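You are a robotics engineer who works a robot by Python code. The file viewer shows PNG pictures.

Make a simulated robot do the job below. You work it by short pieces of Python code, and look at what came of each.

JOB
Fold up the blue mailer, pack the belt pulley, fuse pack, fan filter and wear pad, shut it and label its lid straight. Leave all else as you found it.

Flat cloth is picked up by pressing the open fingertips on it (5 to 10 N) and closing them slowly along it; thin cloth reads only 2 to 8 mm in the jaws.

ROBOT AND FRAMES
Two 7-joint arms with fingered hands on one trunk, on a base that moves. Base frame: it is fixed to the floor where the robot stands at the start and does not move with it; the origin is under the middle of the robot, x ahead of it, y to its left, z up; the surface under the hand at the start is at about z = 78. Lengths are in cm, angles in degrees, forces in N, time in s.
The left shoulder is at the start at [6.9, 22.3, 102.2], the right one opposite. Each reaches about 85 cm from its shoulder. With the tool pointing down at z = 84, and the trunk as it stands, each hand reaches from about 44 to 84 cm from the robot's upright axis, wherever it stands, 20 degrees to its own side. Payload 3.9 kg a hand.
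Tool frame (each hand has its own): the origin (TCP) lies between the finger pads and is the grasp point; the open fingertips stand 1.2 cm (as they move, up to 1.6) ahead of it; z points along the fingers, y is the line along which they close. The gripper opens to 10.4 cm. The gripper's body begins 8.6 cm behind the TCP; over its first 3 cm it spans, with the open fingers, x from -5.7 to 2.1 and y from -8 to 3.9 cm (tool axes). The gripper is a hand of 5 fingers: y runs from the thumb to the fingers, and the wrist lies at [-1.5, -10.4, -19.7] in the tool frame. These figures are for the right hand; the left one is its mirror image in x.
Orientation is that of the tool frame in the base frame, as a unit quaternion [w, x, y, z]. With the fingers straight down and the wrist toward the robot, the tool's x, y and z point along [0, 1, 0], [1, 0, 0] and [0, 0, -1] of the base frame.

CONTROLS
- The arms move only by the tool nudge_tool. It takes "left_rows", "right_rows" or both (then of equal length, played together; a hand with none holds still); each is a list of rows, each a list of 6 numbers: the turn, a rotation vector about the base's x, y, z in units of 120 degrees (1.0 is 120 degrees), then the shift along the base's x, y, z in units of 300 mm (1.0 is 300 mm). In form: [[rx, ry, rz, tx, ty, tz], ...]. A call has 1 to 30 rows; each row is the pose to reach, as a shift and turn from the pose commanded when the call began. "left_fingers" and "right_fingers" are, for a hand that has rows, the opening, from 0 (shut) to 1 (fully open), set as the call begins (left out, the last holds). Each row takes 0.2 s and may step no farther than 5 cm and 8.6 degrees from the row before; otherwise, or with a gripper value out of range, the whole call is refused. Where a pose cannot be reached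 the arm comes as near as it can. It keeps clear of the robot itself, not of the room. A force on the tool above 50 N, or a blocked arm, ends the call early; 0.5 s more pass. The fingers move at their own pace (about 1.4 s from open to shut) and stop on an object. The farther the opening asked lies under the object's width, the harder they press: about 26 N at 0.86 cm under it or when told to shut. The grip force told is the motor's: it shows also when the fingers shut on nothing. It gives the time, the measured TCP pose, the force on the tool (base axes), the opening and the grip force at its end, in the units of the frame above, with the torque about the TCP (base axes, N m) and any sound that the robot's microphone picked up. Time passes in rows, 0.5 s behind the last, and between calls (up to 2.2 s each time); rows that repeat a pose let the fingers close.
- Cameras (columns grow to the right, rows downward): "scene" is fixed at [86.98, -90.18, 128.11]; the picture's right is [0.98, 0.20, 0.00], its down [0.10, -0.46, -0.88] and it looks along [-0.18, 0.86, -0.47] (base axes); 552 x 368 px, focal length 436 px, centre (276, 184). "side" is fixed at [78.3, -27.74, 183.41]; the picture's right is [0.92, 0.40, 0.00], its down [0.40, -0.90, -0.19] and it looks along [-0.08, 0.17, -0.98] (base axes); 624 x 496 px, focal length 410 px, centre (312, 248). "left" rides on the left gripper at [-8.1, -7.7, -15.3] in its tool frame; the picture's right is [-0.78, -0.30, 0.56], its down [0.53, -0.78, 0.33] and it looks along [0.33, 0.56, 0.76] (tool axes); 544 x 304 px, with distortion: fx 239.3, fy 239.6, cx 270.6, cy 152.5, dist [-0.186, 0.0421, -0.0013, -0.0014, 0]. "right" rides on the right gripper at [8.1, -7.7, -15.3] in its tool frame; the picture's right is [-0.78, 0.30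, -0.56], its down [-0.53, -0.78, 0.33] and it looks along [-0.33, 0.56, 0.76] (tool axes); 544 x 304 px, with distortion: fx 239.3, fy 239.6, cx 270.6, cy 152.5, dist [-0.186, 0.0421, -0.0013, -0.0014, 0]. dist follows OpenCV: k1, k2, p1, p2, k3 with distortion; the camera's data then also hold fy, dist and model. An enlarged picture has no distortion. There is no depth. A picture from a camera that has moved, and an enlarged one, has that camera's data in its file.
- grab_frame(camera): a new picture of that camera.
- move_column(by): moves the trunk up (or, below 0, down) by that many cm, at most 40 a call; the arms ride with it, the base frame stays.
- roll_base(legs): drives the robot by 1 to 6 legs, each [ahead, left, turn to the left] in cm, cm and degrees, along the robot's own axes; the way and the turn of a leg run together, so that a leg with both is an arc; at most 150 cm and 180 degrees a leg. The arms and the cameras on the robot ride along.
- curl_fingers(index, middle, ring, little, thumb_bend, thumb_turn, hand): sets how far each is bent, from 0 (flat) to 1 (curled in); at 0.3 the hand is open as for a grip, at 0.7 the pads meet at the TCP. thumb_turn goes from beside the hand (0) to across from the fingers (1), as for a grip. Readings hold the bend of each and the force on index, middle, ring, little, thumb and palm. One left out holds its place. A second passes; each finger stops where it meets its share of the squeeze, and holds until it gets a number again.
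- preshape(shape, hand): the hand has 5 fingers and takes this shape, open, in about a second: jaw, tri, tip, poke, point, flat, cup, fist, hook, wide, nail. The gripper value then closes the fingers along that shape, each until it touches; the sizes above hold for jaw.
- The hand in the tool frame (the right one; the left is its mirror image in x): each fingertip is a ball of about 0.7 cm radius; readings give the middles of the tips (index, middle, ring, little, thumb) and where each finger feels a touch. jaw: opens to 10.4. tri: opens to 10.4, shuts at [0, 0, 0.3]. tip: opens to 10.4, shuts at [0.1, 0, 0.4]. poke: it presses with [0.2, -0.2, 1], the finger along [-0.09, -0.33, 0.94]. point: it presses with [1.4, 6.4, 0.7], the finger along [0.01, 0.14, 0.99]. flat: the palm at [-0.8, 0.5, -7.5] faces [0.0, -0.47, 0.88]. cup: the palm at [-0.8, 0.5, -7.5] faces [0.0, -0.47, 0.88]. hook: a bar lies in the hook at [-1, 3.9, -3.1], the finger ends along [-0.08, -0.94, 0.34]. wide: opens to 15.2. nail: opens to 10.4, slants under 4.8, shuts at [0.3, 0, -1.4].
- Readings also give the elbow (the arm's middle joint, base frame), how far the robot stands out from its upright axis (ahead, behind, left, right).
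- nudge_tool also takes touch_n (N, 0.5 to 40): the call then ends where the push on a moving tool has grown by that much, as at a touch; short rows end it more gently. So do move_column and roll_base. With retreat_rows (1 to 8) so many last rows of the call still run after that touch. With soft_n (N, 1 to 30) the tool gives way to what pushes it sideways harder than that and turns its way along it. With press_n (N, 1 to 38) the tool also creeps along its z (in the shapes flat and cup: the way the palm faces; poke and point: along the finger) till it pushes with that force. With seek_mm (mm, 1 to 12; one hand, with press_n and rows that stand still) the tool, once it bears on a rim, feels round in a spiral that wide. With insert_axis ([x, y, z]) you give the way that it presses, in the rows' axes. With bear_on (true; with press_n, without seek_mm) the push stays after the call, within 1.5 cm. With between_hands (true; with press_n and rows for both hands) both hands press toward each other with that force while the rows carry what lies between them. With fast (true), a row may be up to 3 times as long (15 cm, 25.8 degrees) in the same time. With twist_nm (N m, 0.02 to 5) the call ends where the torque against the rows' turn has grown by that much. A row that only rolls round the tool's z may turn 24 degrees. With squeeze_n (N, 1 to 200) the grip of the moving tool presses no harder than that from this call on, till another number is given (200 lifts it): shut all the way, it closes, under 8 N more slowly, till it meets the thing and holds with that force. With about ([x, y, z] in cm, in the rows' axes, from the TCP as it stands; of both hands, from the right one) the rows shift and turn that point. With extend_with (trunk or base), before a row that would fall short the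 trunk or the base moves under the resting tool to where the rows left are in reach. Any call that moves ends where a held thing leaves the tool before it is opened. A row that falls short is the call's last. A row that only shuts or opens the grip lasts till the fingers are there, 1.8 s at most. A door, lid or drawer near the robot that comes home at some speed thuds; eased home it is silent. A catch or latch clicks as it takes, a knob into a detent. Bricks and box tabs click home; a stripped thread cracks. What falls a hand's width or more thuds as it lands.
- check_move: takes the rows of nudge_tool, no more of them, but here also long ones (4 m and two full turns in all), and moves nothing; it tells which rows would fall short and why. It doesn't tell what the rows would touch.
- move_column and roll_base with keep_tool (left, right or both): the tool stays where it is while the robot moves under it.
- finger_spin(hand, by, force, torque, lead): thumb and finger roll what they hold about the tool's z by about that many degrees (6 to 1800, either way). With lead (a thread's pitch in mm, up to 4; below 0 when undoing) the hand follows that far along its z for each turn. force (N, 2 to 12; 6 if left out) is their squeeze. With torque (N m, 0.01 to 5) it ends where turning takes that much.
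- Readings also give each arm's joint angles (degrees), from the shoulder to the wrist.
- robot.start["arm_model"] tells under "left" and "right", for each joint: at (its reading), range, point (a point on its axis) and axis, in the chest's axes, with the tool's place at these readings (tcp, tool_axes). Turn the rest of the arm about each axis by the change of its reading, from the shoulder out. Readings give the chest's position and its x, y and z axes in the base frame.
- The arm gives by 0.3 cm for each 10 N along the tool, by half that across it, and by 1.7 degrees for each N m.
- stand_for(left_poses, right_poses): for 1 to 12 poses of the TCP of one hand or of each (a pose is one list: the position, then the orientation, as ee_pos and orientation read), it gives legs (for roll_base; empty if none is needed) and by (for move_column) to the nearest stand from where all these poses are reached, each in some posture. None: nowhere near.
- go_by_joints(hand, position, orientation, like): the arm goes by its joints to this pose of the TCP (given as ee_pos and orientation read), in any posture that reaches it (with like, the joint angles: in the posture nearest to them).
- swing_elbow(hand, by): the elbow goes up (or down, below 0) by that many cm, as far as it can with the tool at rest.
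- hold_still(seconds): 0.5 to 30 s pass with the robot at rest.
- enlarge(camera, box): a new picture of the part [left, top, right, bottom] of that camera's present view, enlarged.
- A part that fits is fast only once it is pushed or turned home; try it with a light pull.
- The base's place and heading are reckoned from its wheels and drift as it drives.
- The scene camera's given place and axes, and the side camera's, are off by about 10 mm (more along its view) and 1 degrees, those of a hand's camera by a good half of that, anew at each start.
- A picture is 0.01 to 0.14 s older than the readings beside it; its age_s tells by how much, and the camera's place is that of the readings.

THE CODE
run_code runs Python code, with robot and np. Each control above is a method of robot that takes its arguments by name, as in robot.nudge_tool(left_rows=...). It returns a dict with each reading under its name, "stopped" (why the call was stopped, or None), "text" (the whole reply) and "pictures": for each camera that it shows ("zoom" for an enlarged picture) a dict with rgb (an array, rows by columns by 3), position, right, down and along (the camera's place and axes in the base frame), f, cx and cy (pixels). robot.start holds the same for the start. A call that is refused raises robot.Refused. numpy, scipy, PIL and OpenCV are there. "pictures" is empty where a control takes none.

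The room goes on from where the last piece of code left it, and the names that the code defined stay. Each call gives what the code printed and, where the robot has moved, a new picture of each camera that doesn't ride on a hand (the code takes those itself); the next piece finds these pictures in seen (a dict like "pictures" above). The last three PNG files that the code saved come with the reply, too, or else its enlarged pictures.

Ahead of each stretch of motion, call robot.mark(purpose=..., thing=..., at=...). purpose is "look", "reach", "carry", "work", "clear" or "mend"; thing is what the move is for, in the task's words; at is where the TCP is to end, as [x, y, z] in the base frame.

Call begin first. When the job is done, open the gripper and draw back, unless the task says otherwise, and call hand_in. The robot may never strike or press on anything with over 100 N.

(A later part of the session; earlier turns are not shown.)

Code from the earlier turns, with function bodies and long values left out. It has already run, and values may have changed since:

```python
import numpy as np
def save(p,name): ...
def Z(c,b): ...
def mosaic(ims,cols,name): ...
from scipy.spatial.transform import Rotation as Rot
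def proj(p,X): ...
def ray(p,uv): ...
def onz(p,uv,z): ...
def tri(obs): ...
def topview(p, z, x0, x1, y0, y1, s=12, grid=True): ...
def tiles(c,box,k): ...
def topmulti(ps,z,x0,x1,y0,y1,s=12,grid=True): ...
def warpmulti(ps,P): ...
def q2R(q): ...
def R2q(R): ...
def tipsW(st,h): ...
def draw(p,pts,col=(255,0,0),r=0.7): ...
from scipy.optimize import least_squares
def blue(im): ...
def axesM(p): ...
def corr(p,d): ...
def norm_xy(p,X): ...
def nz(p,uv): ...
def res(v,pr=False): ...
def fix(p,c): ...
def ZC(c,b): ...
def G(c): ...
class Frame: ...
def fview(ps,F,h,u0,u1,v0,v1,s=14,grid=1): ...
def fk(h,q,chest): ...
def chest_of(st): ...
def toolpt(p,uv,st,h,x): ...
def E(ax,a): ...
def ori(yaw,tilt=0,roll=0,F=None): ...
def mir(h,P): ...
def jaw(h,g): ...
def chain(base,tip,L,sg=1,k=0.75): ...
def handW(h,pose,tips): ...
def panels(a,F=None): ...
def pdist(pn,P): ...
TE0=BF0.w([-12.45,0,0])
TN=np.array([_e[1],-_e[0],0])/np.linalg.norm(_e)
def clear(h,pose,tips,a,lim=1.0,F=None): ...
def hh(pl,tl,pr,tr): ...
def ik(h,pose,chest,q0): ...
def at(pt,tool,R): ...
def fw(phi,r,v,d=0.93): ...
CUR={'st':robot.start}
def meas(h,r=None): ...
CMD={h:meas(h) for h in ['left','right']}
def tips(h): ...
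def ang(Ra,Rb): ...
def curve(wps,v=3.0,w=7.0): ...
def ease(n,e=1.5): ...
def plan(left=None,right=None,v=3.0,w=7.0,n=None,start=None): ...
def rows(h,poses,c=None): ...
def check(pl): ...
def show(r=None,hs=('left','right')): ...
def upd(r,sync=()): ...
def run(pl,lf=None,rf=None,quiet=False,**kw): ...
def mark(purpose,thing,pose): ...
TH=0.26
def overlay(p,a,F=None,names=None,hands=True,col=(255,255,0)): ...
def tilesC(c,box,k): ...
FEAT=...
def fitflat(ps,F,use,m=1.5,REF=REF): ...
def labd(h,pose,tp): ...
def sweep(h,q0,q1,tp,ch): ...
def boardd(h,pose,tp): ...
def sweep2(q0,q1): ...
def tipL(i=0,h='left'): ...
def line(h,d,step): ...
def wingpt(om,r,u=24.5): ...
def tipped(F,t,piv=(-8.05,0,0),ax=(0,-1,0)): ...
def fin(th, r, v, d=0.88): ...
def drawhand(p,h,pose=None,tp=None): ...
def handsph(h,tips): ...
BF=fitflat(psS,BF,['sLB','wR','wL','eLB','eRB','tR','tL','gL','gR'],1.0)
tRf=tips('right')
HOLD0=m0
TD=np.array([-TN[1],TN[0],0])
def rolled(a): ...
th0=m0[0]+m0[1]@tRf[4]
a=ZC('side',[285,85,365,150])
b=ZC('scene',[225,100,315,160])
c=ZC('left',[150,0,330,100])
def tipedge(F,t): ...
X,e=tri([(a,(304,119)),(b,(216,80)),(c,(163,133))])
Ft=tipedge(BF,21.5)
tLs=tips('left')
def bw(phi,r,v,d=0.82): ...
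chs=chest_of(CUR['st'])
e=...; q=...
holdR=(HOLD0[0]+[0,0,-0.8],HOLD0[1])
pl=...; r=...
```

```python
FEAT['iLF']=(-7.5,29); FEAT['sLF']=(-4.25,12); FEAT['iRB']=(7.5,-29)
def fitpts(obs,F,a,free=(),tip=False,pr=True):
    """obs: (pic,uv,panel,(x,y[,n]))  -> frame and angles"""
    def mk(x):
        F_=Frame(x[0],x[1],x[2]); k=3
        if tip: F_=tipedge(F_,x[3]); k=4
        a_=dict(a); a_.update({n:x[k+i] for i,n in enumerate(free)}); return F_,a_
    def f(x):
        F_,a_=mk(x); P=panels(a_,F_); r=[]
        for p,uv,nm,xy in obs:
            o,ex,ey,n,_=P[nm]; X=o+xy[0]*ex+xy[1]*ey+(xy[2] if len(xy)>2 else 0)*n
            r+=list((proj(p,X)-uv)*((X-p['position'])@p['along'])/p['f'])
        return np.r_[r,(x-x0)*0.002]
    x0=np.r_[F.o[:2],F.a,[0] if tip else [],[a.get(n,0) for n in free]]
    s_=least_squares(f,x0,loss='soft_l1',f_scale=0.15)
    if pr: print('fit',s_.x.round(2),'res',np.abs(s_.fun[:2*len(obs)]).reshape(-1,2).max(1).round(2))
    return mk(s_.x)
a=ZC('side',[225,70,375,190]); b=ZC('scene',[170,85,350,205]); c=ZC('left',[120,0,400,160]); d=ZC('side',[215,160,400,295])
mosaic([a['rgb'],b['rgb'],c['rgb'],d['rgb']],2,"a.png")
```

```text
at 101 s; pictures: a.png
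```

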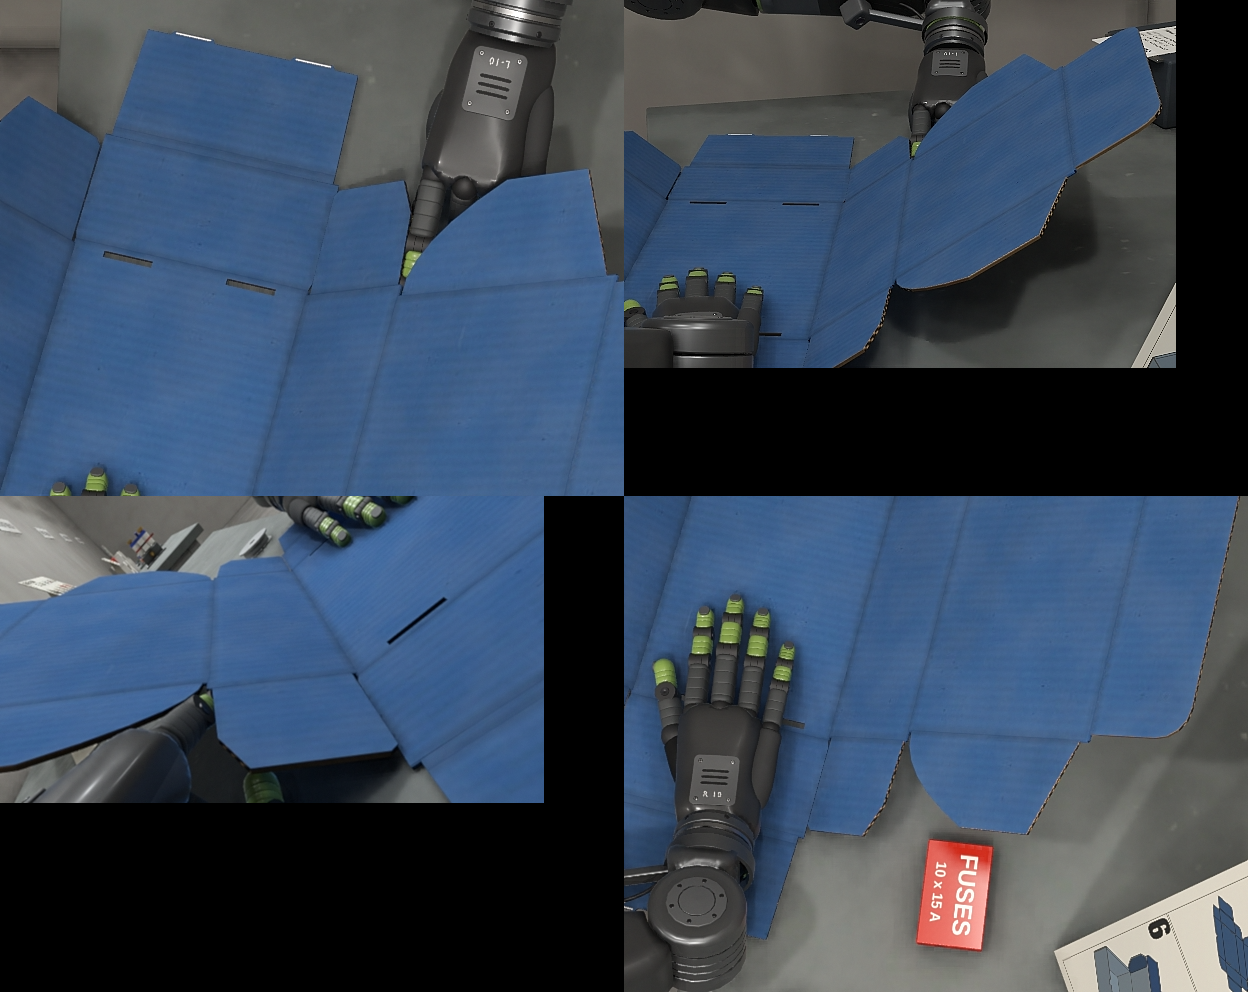

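```python
t_=0.13
obs=[(a,(128,259),'base',(-4.25,12,t_)),(a,(251,287),'base',(4.25,12,t_)),(a,(148,29),'IL',(7.75,7.5,t_)),(a,(357,74),'IL',(7.75,-7.5,t_)),
(b,(708-624,202),'base',(-4.25,12,t_)),(b,(800-624,204),'base',(4.25,12,t_)),(c,(417,621-496),'base',(4.25,12,t_)),
(d,(768-624,938-496),'IR',(7.75,7.5,t_)),
(a,(404,181),'BL',(7.7,-6.2,t_)),(b,(903-624,136),'BL',(7.7,-6.2,t_)),(d,(864-624,835-496),'BR',(7.7,6.2,t_)),
(a,(401,292),'lid',(0,11.55,t_)),(a,(617,276),'lid',(15.8,11.55,t_)),(b,(1061-624,68),'lid',(15.8,11.55,t_)),(d,(1089-624,741-496),'lid',(15.8,-11.55,t_))]
F2,A2=fitpts(obs,BF,{'F':40,'B':38,'lid':-3},free=('B','lid','BL'),tip=True)
BF=Frame(*fitpts(obs,BF,{'F':40,'B':38,'lid':-3},free=('B','lid','BL'))[0].o[:2],F2.a); print(BF.o,BF.a,(BF.o-TE0)@TN)
print(tipL().round(2),clear('left',meas('left'),tips('left'),A2,1.0)); T=tipsW(CUR['st'],'right'); print(BF.l(T).round(2),((T-TE0)@TN).round(2))
mosaic([overlay(p,A2) for p in (a,b,c,d)],2,"a.png")
```

```text
fit [47.42  4.33 10.47  0.31 34.65 -0.59  0.64] res [0.02 0.06 0.05 0.06 0.11 0.05 0.05 0.13 0.15 0.17 0.05 0.18 0.08 0.12
 0.05]
fit [47.42  4.35 10.47 35.01 -0.55  1.15] res [0.02 0.05 0.04 0.06 0.13 0.09 0.09 0.11 0.11 0.21 0.03 0.19 0.09 0.09
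 0.06]
[47.42033391  4.3501941  78.        ] 10.469410034405485 6.4919791023576625
[14.59 11.67  3.22] {'B': ('index2', -0.2), 'BL': ('index2', -0.49), 'lid': ('index3', 0.28), 'WL': ('index2', -0.26), 'table': ('thumb2', 0.16)}
[[ -4.07  -5.1    0.87]
 [ -2.04  -3.69   0.77]
 [  0.29  -4.13   0.93]
 [  2.95  -6.05   0.72]
 [ -5.92 -10.18   1.26]] [ 1.32  3.63  5.78  7.91 -1.69]
at 101 s; pictures: a.png
```

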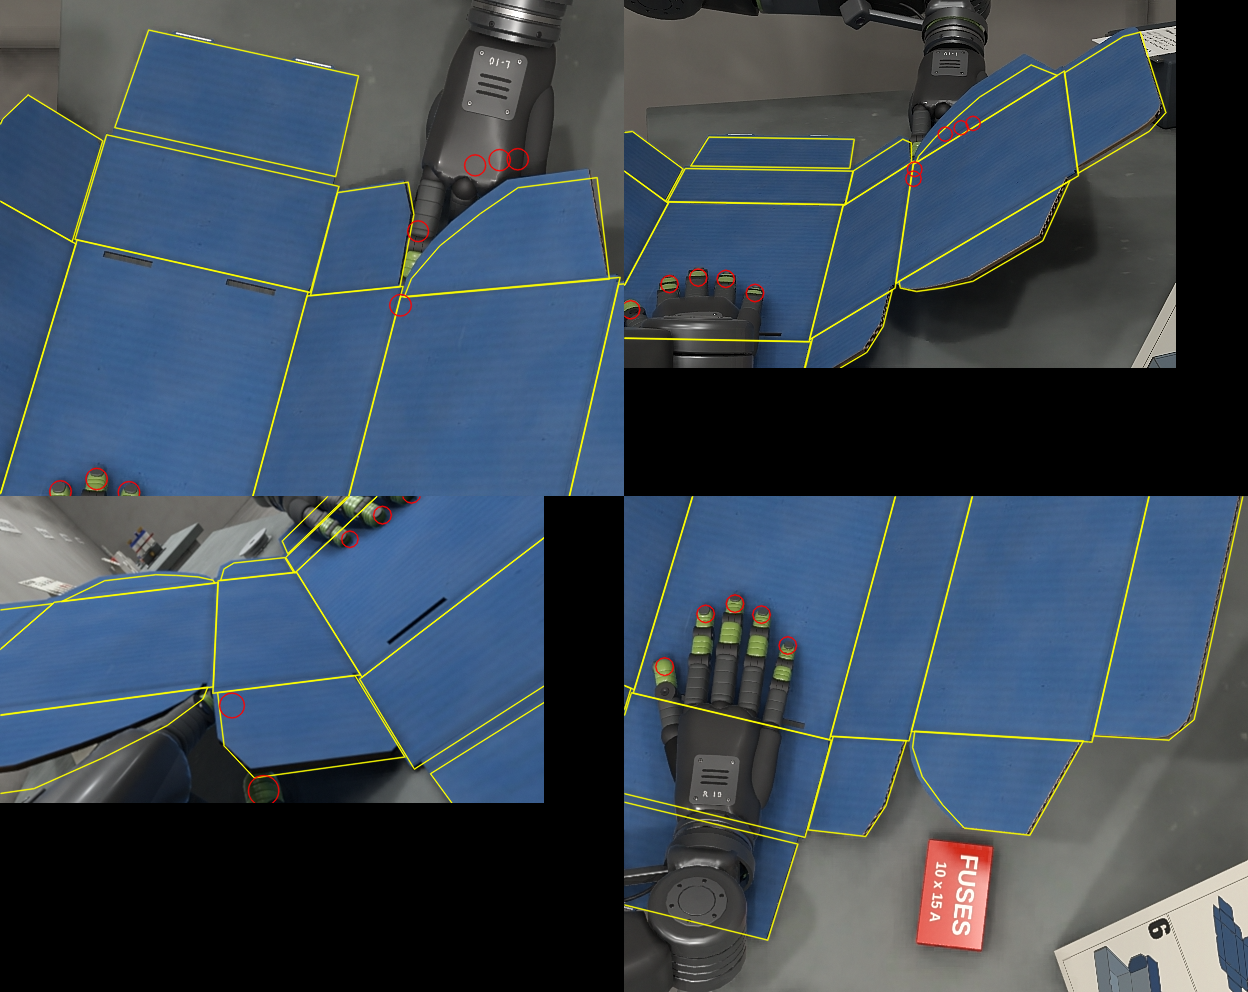

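```python
for phi in [125,130,135,140]: print(phi,{k:x for k,x in clear('right',meas('right'),tips('right'),{'F':40,'B':phi,'lid':2},2).items() if k in('B','BR','lid','WR')})
m=meas('left'); CMD['left']=(m[0]+[0,0,0.25],m[1])
KEY=[(48,7.0,10.8,-95,24),(62,6.8,9.8,-99,27),(77,6.6,9.4,-102,21),(92,6.5,9.0,-103,11)]
wL=[at(bw(phi,r_,v),tLs[0],ori(yaw,t))+(1.0,) for phi,r_,v,yaw,t in KEY]
for k,w_ in zip(KEY,wL): print(k[0],clear('left',w_,tLs,{'F':40,'B':k[0]},0.8))
pl=plan(wL,w=5); r=check(pl)
if 'short' not in r['text']:
    mark("work","blue mailer back wall",pl['left'][-1]); r=run(pl); show(r,('right',)); print(tipL().round(2))
    mosaic([overlay(ZC('scene',[100,10,370,240]),{'F':40,'B':92}),overlay(ZC('side',[170,50,420,290]),{'F':40,'B':92}),G('left')['rgb']],2,"a.png")
```

```text
125 {'B': ('little1', 1.26), 'BR': ('palm', -0.25)}
130 {'B': ('little1', 0.86), 'BR': ('palm', -0.67)}
135 {'B': ('little1', 0.45), 'BR': ('palm', -1.1), 'lid': ('ring1', 1.57), 'WR': ('palm', 1.35)}
140 {'B': ('little1', 0.03), 'BR': ('palm', -1.55), 'lid': ('ring1', 0.95), 'WR': ('palm', 0.63)}
48 {'B': ('index2', -0.68), 'BL': ('index2', -0.49), 'lid': ('index2', -0.16), 'WL': ('index2', -0.59), 'table': ('thumb2', 0.62)}
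62 {'B': ('index2', -0.31), 'BL': ('index2', -0.08), 'lid': ('index2', -0.3), 'WL': ('index1', -0.43)}
77 {'B': ('index2', -0.02), 'BL': ('index2', 0.47), 'lid': ('index2', -0.01), 'WL': ('index2', 0.04)}
92 {'B': ('index3', 0.03), 'BL': ('thumb2', 0.57), 'lid': ('index2', 0.27), 'WL': ('index2', 0.59)}
check: every row is in reach
left fingertips at the last pose, as now bent (base frame): [[54.5, 14.7, 84.5], [56.9, 25.2, 85.9], [58.4, 25.6, 86.4], [59.6, 25.6, 86.8], [53.9, 21.0, 83.7]]
  >> left_touch: [[-1.48, 10.3, -2.44], -, -, -, -] | right_still pressing with: 25 | right_touch: [[1.11, 9.38, -2.04], [-0.97, 10.44, -1.64], [-3.27, 9.61, -2.16], [-5.49, 7.34, -3.17], [2.47, 0.49, -6.52]] | left joints allow a turn about the tool's z of: [90.0, -230.0]
t 103.6 stopped: None {}
  left tcp(box) [11.89 17.29  2.73] err [ 0.04 -0.11  0.38] 0.8 F(box) [ 3.8 -0.8  1.2] ff [3.6, 0.0, 0.1, 0.0, 0.0, 0.0] open 5.17 q [58, 30, -42, 65, 98, -92, -81]
t 103.6 stopped: None {}
  right tcp(box) [ -1.63 -12.48  -5.73] err [-0.11 -0.09 -0.17] 0.7 F(box) [-1.3  0.  24.4] ff [1.2, 7.5, 9.5, 6.1, 1.0, 0.1] open 9.62 q [50, 52, -74, 90, 132, -57, -95]
[8.93 8.77 7.21]
at 104 s; pictures: scene, side, a.png
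```

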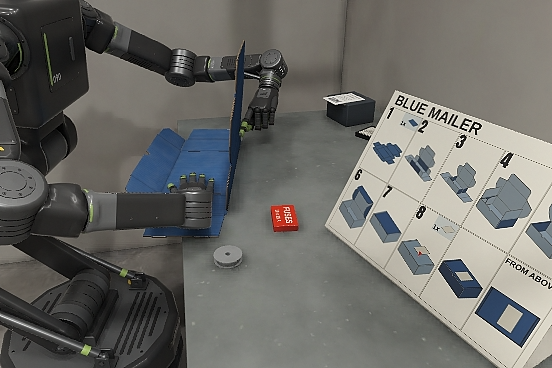

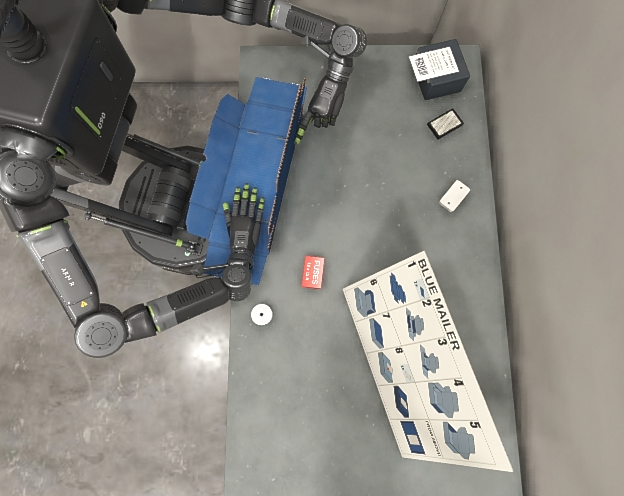

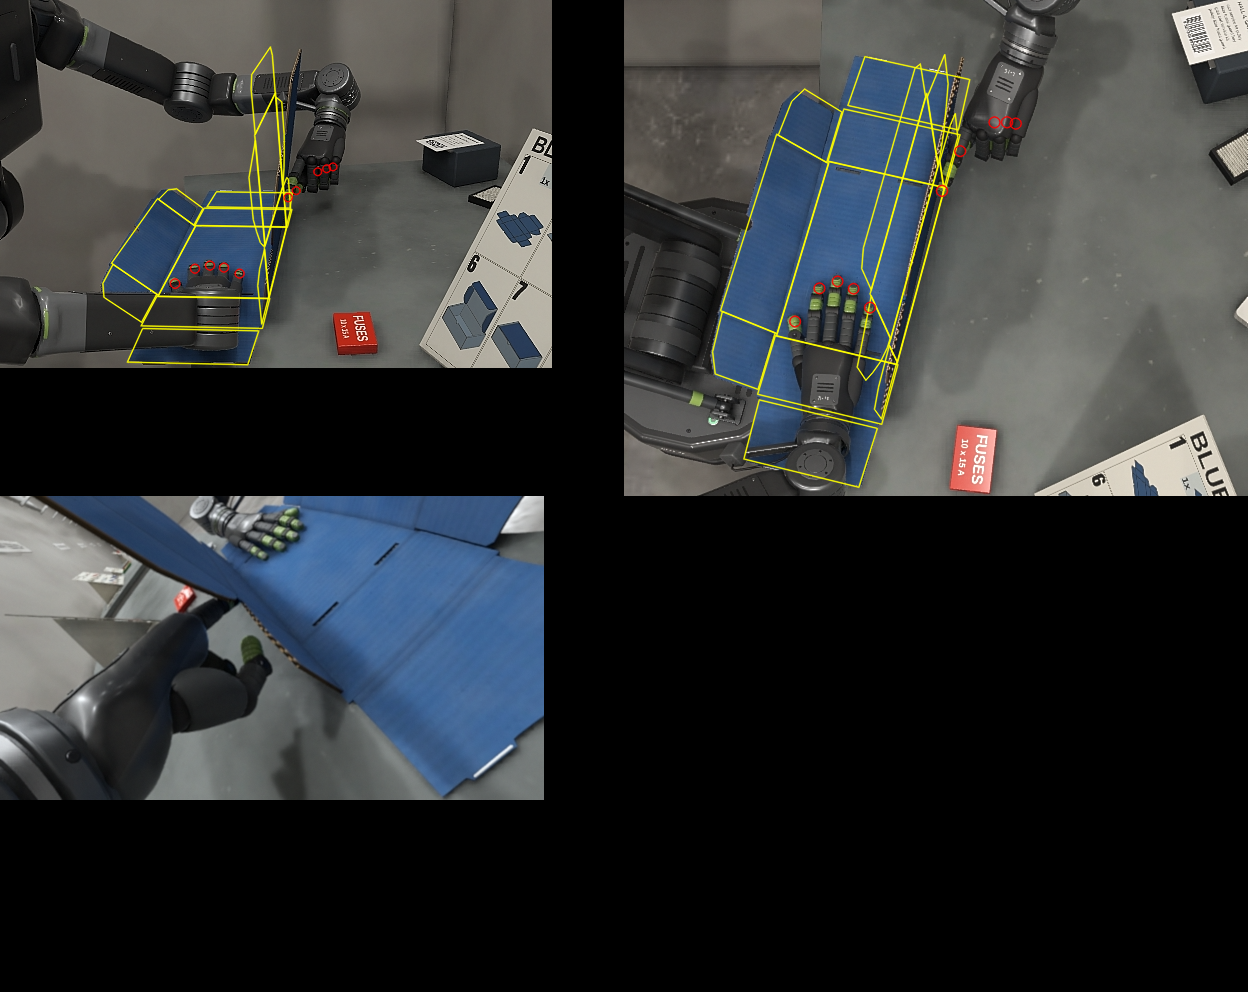

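```python
def fitbase(F,m=1.0,use=('sLB','sLF','iLB','iLF'),cam='side',box=[200,60,330,160]):
    return fitflat(tilesC(cam,box,4),F,use,m)
F3=fitbase(BF); print(F3.o,F3.a)
BF=F3; m=meas('left'); CMD['left']=(m[0]+BF.R@[-0.15,0,0],m[1]); tLs=tips('left'); print(tipL().round(2))
KEY=[(104,6.6,8.8,-100,3),(118,6.5,8.8,-95,-5),(131,6.5,8.8,-90,-10),(143,6.5,8.8,-86,-13)]
wL=[at(bw(phi,r_,v),tLs[0],ori(yaw,t))+(1.0,) for phi,r_,v,yaw,t in KEY]
for k,w_ in zip(KEY,wL): print(k[0],clear('left',w_,tLs,{'F':40,'B':k[0]},0.8))
pl=plan(wL,w=5); r=check(pl)
if 'short' not in r['text']:
    mark("work","blue mailer back wall",pl['left'][-1]); r=run(pl); show(r,('right',)); print(tipL().round(2))
    mosaic([overlay(ZC('scene',[60,30,330,240]),{'F':40,'B':138}),overlay(ZC('side',[130,50,380,290]),{'F':40,'B':138}),G('left')['rgb'],G('right')['rgb']],2,"a.png")
```

```text
sLB -0.83 -0.08 -0.88; sLF -0.83 -0.29 0.98; iLB -0.96 0.0 0.62; code19:8: RuntimeWarning: divide by zero encountered in scalar divide
  mx=1-mn/((tpl-tpl.mean())**2).sum()
iLF -1.0 1.0 -inf; 
shift [-0.64 -0.16  0.71] res 0.07
[46.81968679  4.07199085 78.        ] 11.18075693123752
[9.68 8.82 7.21]
104 {'B': ('index3', 0.03), 'BL': ('thumb2', -0.02), 'lid': ('index3', 0.45)}
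118 {'B': ('index3', 0.03), 'BL': ('thumb2', -0.15), 'lid': ('index3', 0.63)}
131 {'B': ('index3', 0.03), 'BL': ('thumb3', 0.3), 'lid': ('index3', 0.78)}
143 {'B': ('index3', 0.03), 'BL': ('thumb3', 0.74)}
check: every row is in reach
left fingertips at the last pose, as now bent (base frame): [[47.8, 13.6, 82.0], [48.0, 22.9, 87.8], [49.4, 23.5, 88.4], [50.6, 23.7, 88.8], [46.0, 19.3, 84.0]]
  >> left_touch: [[-1.45, 10.08, -2.39], -, -, -, -] | right_still pressing with: 25 | right_touch: [[1.22, 9.45, -2.01], [-0.98, 10.44, -1.6], [-3.18, 9.57, -1.96], [-5.45, 7.29, -3.23], -] | left joints allow a turn about the tool's z of: [150.0, -100.0]
t 106.9 stopped: None {}
  left tcp(box) [ 3.94 18.83  4.33] err [ 0.21 -0.02  0.  ] 1.2 F(box) [ 6.  -0.4  3.3] ff [7.4, 0.0, 0.0, 0.0, 0.0, 0.1] open 5.17 q [53, 44, -46, 105, 80, -88, -38]
t 106.9 stopped: None {}
  right tcp(box) [ -1.3  -12.27  -5.77] err [-0.28 -0.06 -0.21] 1.0 F(box) [-1.5 -0.1 24.7] ff [2.8, 7.8, 9.9, 4.2, 0.2, 0.0] open 0.02 q [50, 52, -74, 90, 133, -57, -95]
[3.69 8.68 4.9 ]
at 107 s; pictures: scene, side, a.png
```

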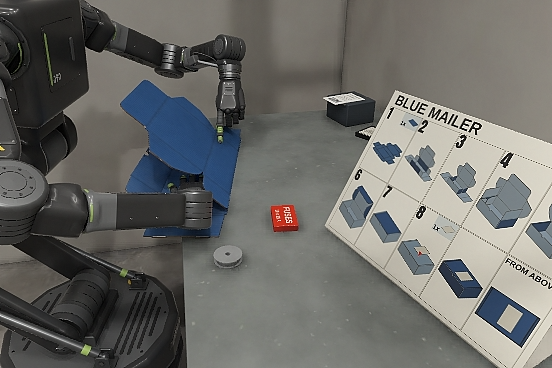

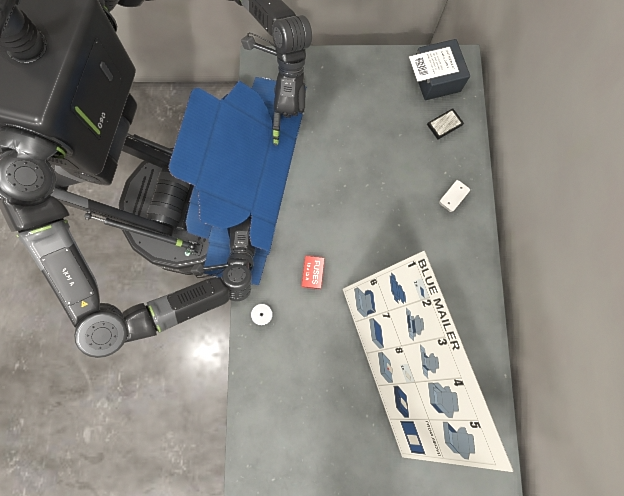

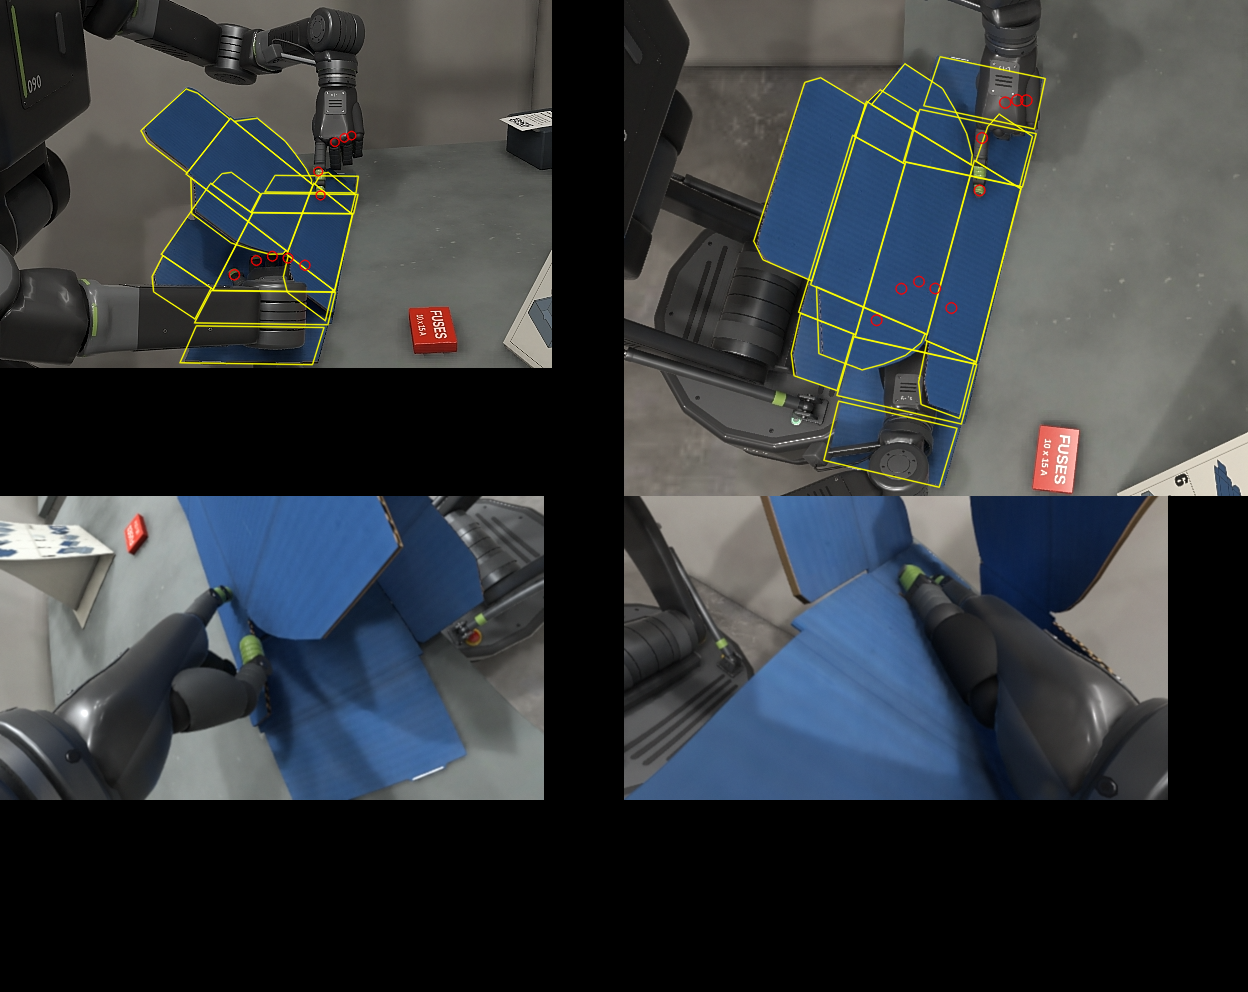

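```python
def earpt(nm,a,x,y,d=0.8):
    o,ex,ey,n,poly=panels(a)[nm]; sg=np.sign(poly[2,1]); return o+x*ex+sg*y*ey-d*n
CMD['left']=(CMD['left'][0],CMD['left'][1])
KEY=[(120,6.5,9.3,-95,-5),(100,6.5,10,-102,2),(80,6.3,11,-104,6),(66,5.6,13,-102,3)]
wL=[at(bw(phi,r_,v),tLs[0],ori(yaw,t))+(1.6,) for phi,r_,v,yaw,t in KEY]+[at(earpt('BL',{'B':62},6.2,4.0,1.1),tLs[0],ori(-100,-4))+(1.8,)]
for w_ in wL: print(clear('left',w_,tLs,{'F':40,'B':68},1.0),labd('left',w_,tLs))
pl=plan(wL,w=6); r=check(pl)
if 'short' not in r['text']:
    mark("reach","blue mailer left back ear",pl['left'][-1]); r=run(pl); show(r,('right',)); print(tipL().round(2))
    BF=fitbase(BF,use=('sLB','sLF')); print(BF.o,BF.a)
    mosaic([overlay(ZC('scene',[100,10,370,240]),{'F':40,'B':68}),overlay(ZC('side',[170,50,420,290]),{'F':40,'B':68}),overlay(G('left'),{'F':40,'B':68})],2,"a.png")
```

```text
{'BL': ('ring1', 0.25), 'WL': ('little1', -0.31)} 25.5
{'BL': ('middle1', -0.44), 'WL': ('ring1', -1.0)} 20.1
{'B': ('index3', -0.28), 'BL': ('thumb2', -0.5), 'lid': ('index2', 0.02), 'WL': ('index1', -0.24)} 16.0
{'B': ('index3', 0.47), 'BL': ('index2', -0.36), 'WL': ('index1', 0.56)} 15.2
{'BL': ('index2', -0.02)} 15.8
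check: every row is in reach
left fingertips at the last pose, as now bent (base frame): [[53.8, 24.3, 81.0], [55.8, 34.4, 84.7], [57.3, 34.7, 85.3], [58.5, 34.7, 85.7], [53.0, 30.8, 81.4]]
  >> right_still pressing with: 25 | right_touch: [[1.25, 9.4, -2.07], [-1.06, 10.4, -1.63], [-3.23, 9.67, -2.09], [-5.48, 7.32, -3.22], [2.28, 0.54, -6.44]] | left joints allow a turn about the tool's z of: [90.0, -240.0]
t 110.9 stopped: None {}
  left tcp(box) [13.65 27.95  0.96] err [-0.01 -0.03 -0.26] 0.8 F(box) [-0.4  0.4  0. ] ff [0.0, 0.1, 0.1, 0.1, 0.0, 0.0] open 5.05 q [61, 38, -46, 63, 90, -94, -85]
t 110.9 stopped: None {}
  right tcp(box) [ -1.36 -12.27  -5.78] err [-0.33 -0.06 -0.22] 1.0 F(box) [-0.9 -0.9 24.7] ff [3.0, 7.9, 10.5, 2.6, 0.4, 0.0] open 9.6 q [50, 52, -74, 90, 133, -57, -95]
[10.69 18.59  2.81]
sLB -0.21 0.08 0.99; sLF -0.21 -0.08 0.98; 
shift [0.03 0.   1.12] res 0.0
[46.84564434  4.07947228 78.        ] 12.304059650352613
at 111 s; pictures: scene, side, a.png
```

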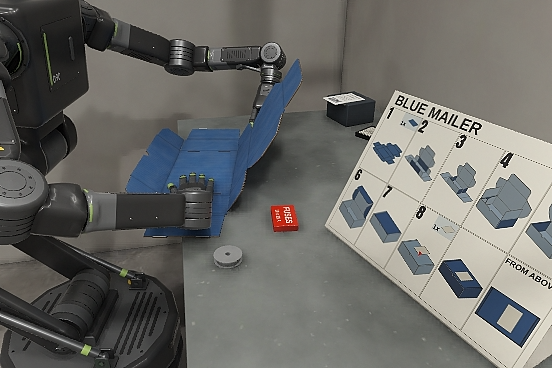

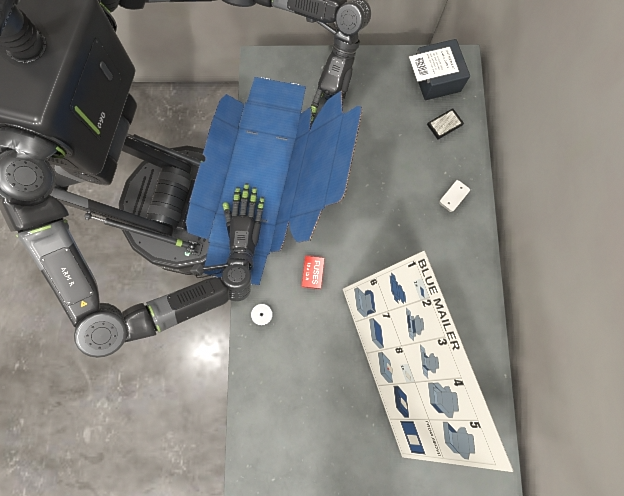

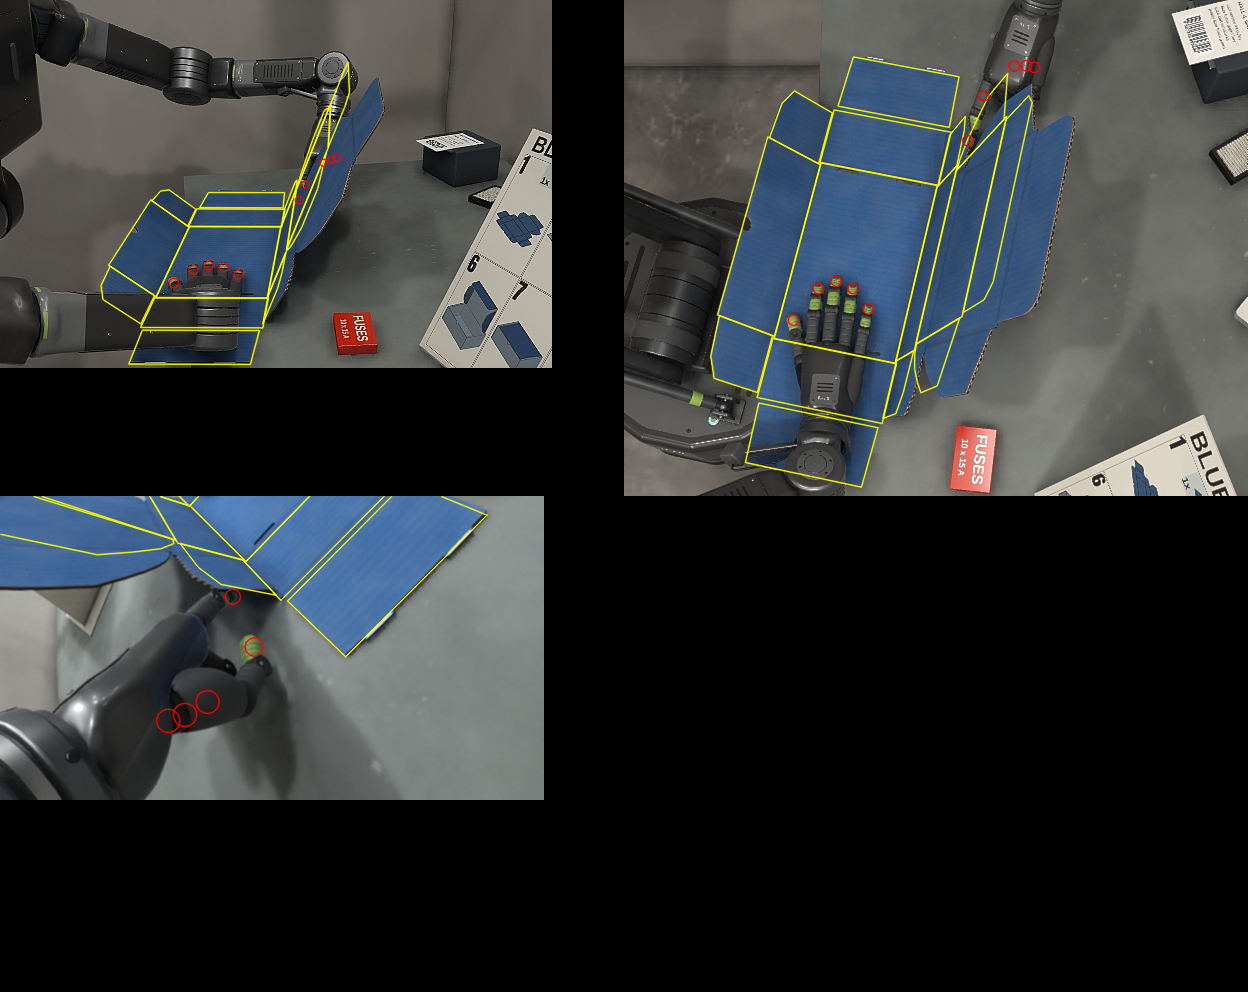

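```python
a=ZC('side',[225,70,385,200]); b=ZC('scene',[180,50,360,170]); d=ZC('side',[215,160,400,295]); e_=ZC('scene',[180,130,345,240])
mosaic([overlay(p,{'F':40,'B':62,'lid':-3}) for p in (a,b,d,e_)],2,"a.png")
ST={'F':40,'B':62,'lid':-3}; tLs=tips('left'); chs=chest_of(CUR['st']); q=np.array(CUR['st']['left_joint angles'])
KE=[(10,66,6.2,3.8,-99,-4),(45,68,6.2,3.4,-94,-6),(85,65,6.0,3.0,-82,-9),(120,62,6.0,2.6,-66,-12),(142,60,6.0,2.4,-56,-14),(160,59,6.0,2.3,-50,-15)]
wL=[]
for eps,B_,x,y,yaw,t in KE:
    A_={**ST,'B':B_,'BL':eps}; ps_=at(earpt('BL',A_,x,y),tLs[0],ori(yaw,t)); wL.append(ps_+(1.6,)); q,e=ik('left',ps_,chs,q)
    print(eps,BF.l(earpt('BL',A_,x,y)).round(1),clear('left',ps_,tLs,A_,1.0),hh(ps_,tLs,meas('right'),tips('right')),q.round(),round(e,2))
```

```text
10 [ 9.3 18.5  3.7] {'BL': ('index2', -0.65)} (23.2, 'index3', 'ring3') [ 58.  42. -45.  72.  91. -92. -79.] 0.0
45 [ 5.8 17.2  4.7] {'BL': ('index2', -0.04)} (21.0, 'index3', 'ring3') [ 52.  49. -43.  89.  91. -88. -65.] 0.0
85 [ 4.  13.6  5.3] {'BL': ('index3', 0.04)} (17.3, 'index3', 'ring3') [ 48.  52. -42. 106.  85. -83. -42.] 0.0
120 [ 4.3 10.   5.1] {'BL': ('index3', 0.06)} (13.9, 'index3', 'ring3') [ 47.  50. -43. 117.  72. -83. -15.] 0.0
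142 [5.5 8.1 4.4] {'BL': ('index3', 0.08)} (12.3, 'index3', 'ring3') [ 47.  45. -45. 119.  64. -87.   1.] 0.0
160 [6.8 6.9 3.5] {'BL': ('index3', 0.09)} (11.7, 'index3', 'ring3') [ 48.  42. -47. 118.  59. -89.   8.] 0.0
at 111 s; pictures: a.png
```

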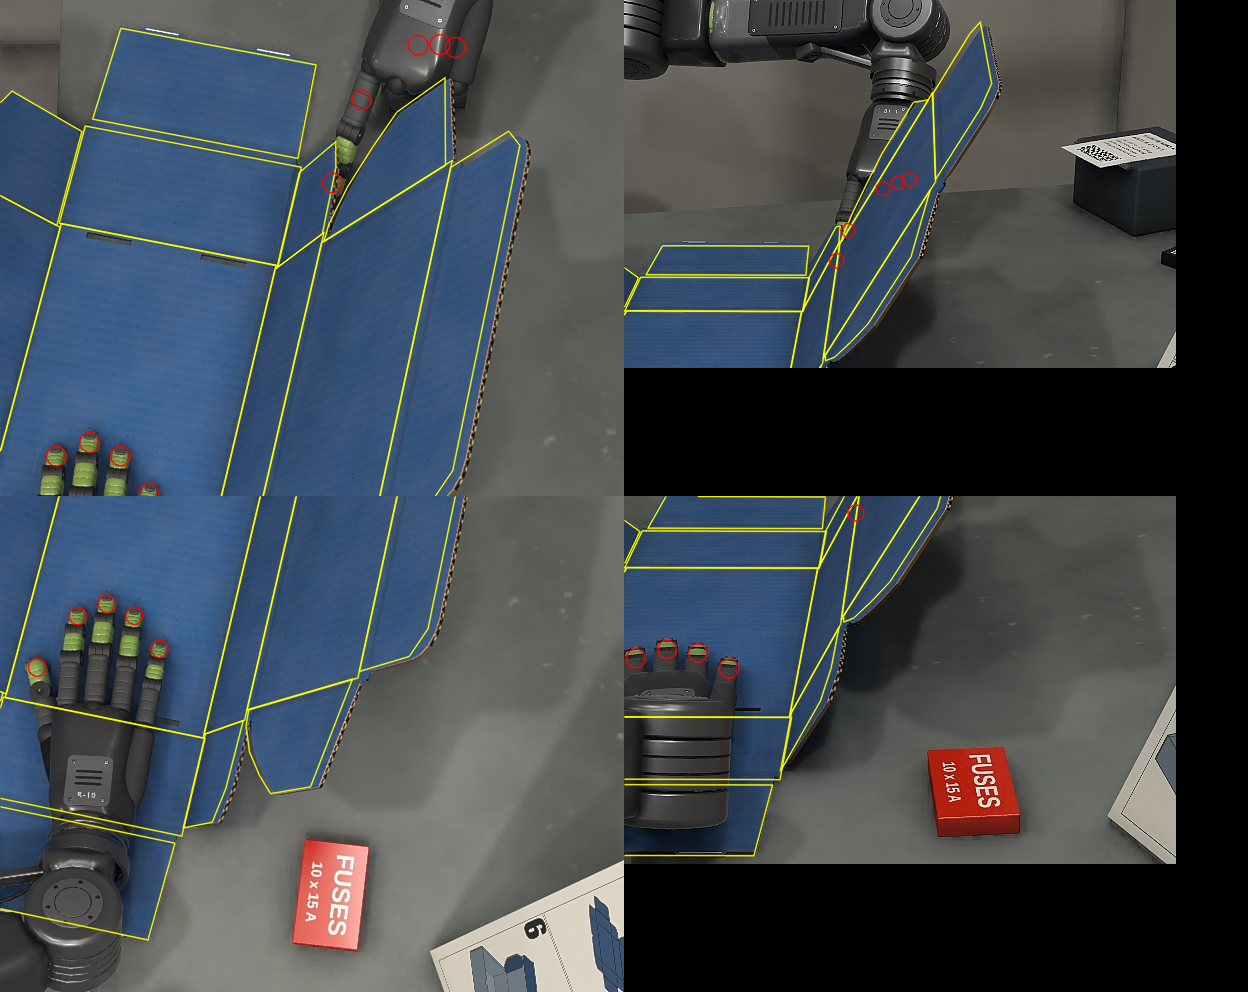

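```python
CMD['left']=meas('left')
KE=[(12,66,6.2,3.8,-99,-4),(45,68,6.2,3.4,-94,-6),(85,65,6.0,3.0,-82,-9),(120,62,6.0,2.6,-66,-12),(138,60,6.0,2.4,-57,-14),(152,59,6.0,2.3,-52,-15)]
wL=[at(earpt('BL',{**ST,'B':B_,'BL':eps},x,y),tLs[0],ori(yaw,t))+(1.7,) for eps,B_,x,y,yaw,t in KE]
pl=plan(wL,w=6); r=check(pl)
if 'short' not in r['text']:
    mark("work","blue mailer left back ear",pl['left'][-1]); r=run(pl); show(r,('right',)); print(tipL().round(2))
    A_={**ST,'BL':150}
    mosaic([overlay(ZC('scene',[180,50,360,190]),A_),overlay(ZC('side',[225,70,385,200]),A_),overlay(G('left'),A_),overlay(ZC('right',[200,30,420,160]),A_)],2,"a.png")
```

```text
check: every row is in reach
left fingertips at the last pose, as now bent (base frame): [[51.3, 12.6, 81.9], [45.7, 20.1, 87.7], [46.6, 21.3, 88.3], [47.4, 22.2, 88.7], [46.2, 16.1, 83.8]]
  >> left_touch: [[-1.52, 10.57, -2.73], -, -, -, -] | right_still pressing with: 25 | right_touch: [[1.22, 9.45, -1.94], [-1.04, 10.42, -1.46], [-3.37, 9.55, -2.01], [-5.53, 7.26, -3.2], -] | left joints allow a turn about the tool's z of: [190.0, -140.0]
t 115.2 stopped: None {}
  left tcp(box) [ 0.98 15.97  3.91] err [-0.05  0.05 -0.09] 0.2 F(box) [-0.6  0.9  0.5] ff [0.4, 0.1, 0.0, 0.1, 0.1, 0.1] open 5.15 q [50, 44, -49, 119, 62, -87, 7]
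t 115.2 stopped: None {}
  right tcp(box) [ -1.33 -12.21  -5.62] err [-0.03 -0.01 -0.06] 1.0 F(box) [-0.2 -0.3 25.2] ff [2.7, 8.0, 9.1, 5.7, 0.0, 0.0] open 0.0 q [50, 52, -74, 90, 133, -57, -95]
[5.75 6.95 4.08]
at 115 s; pictures: scene, side, a.png
```

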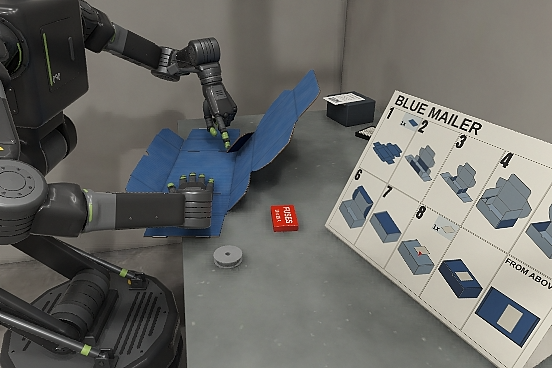

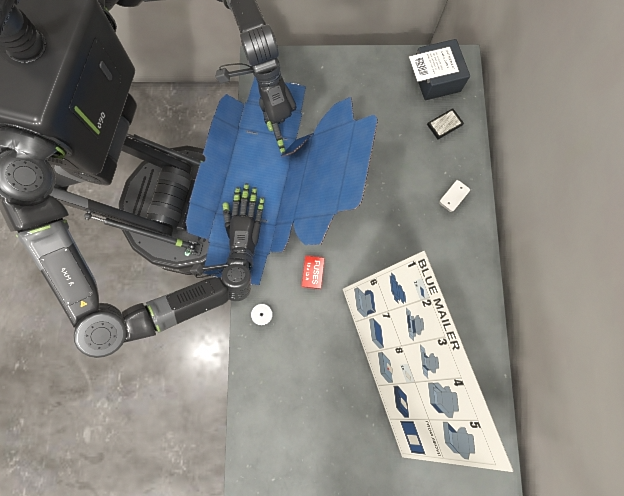

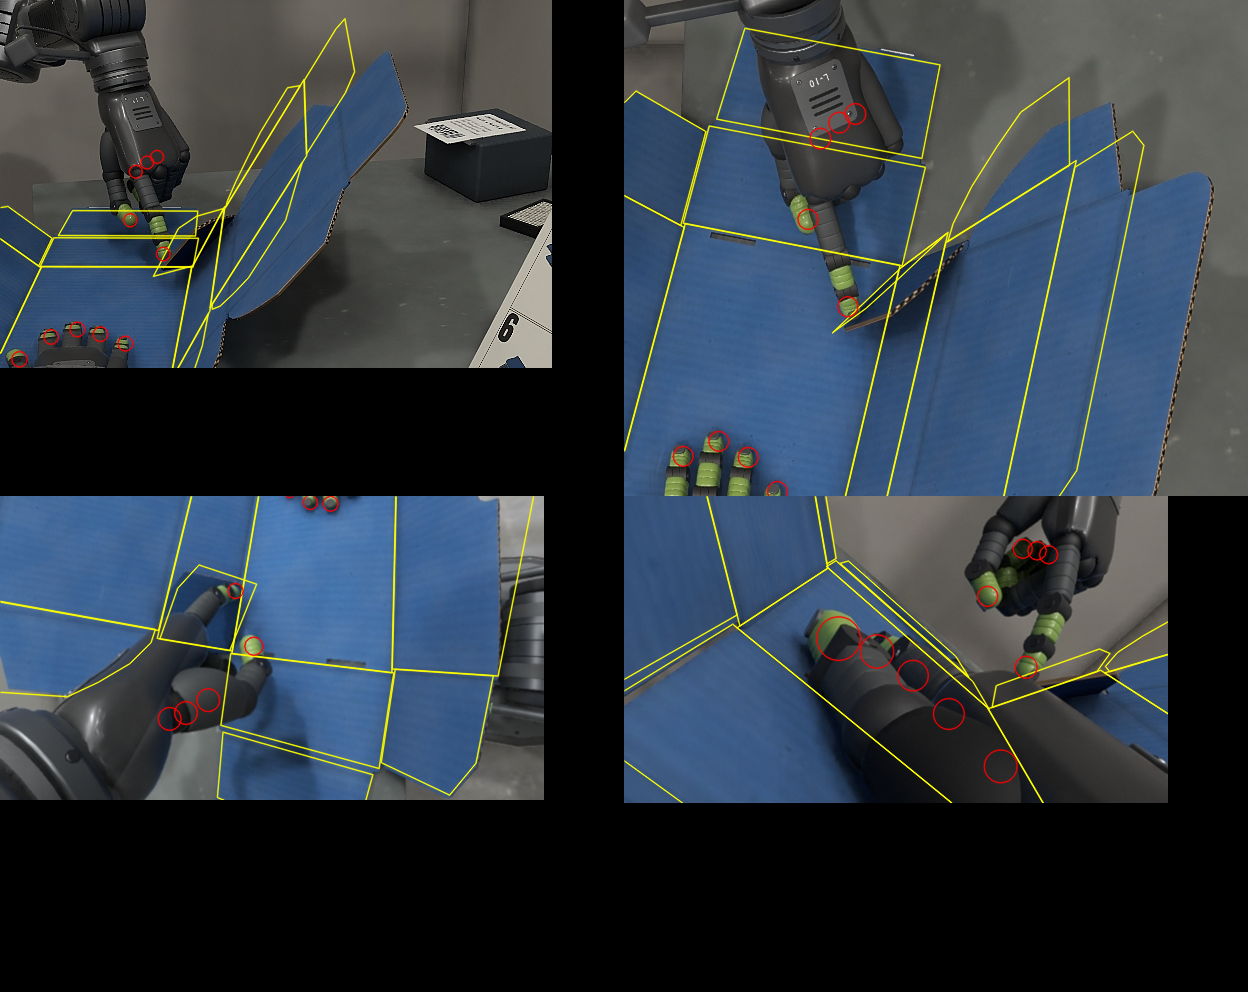

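```python
a=ZC('side',[265,115,335,172]); b=ZC('scene',[205,115,275,165])
mosaic([overlay(a,{'F':40,'B':50,'lid':-4,'BL':140}),overlay(b,{'F':40,'B':50,'lid':-4,'BL':140}),a['rgb'],b['rgb']],2,"a.png")
```

```text
at 115 s; pictures: a.png
```

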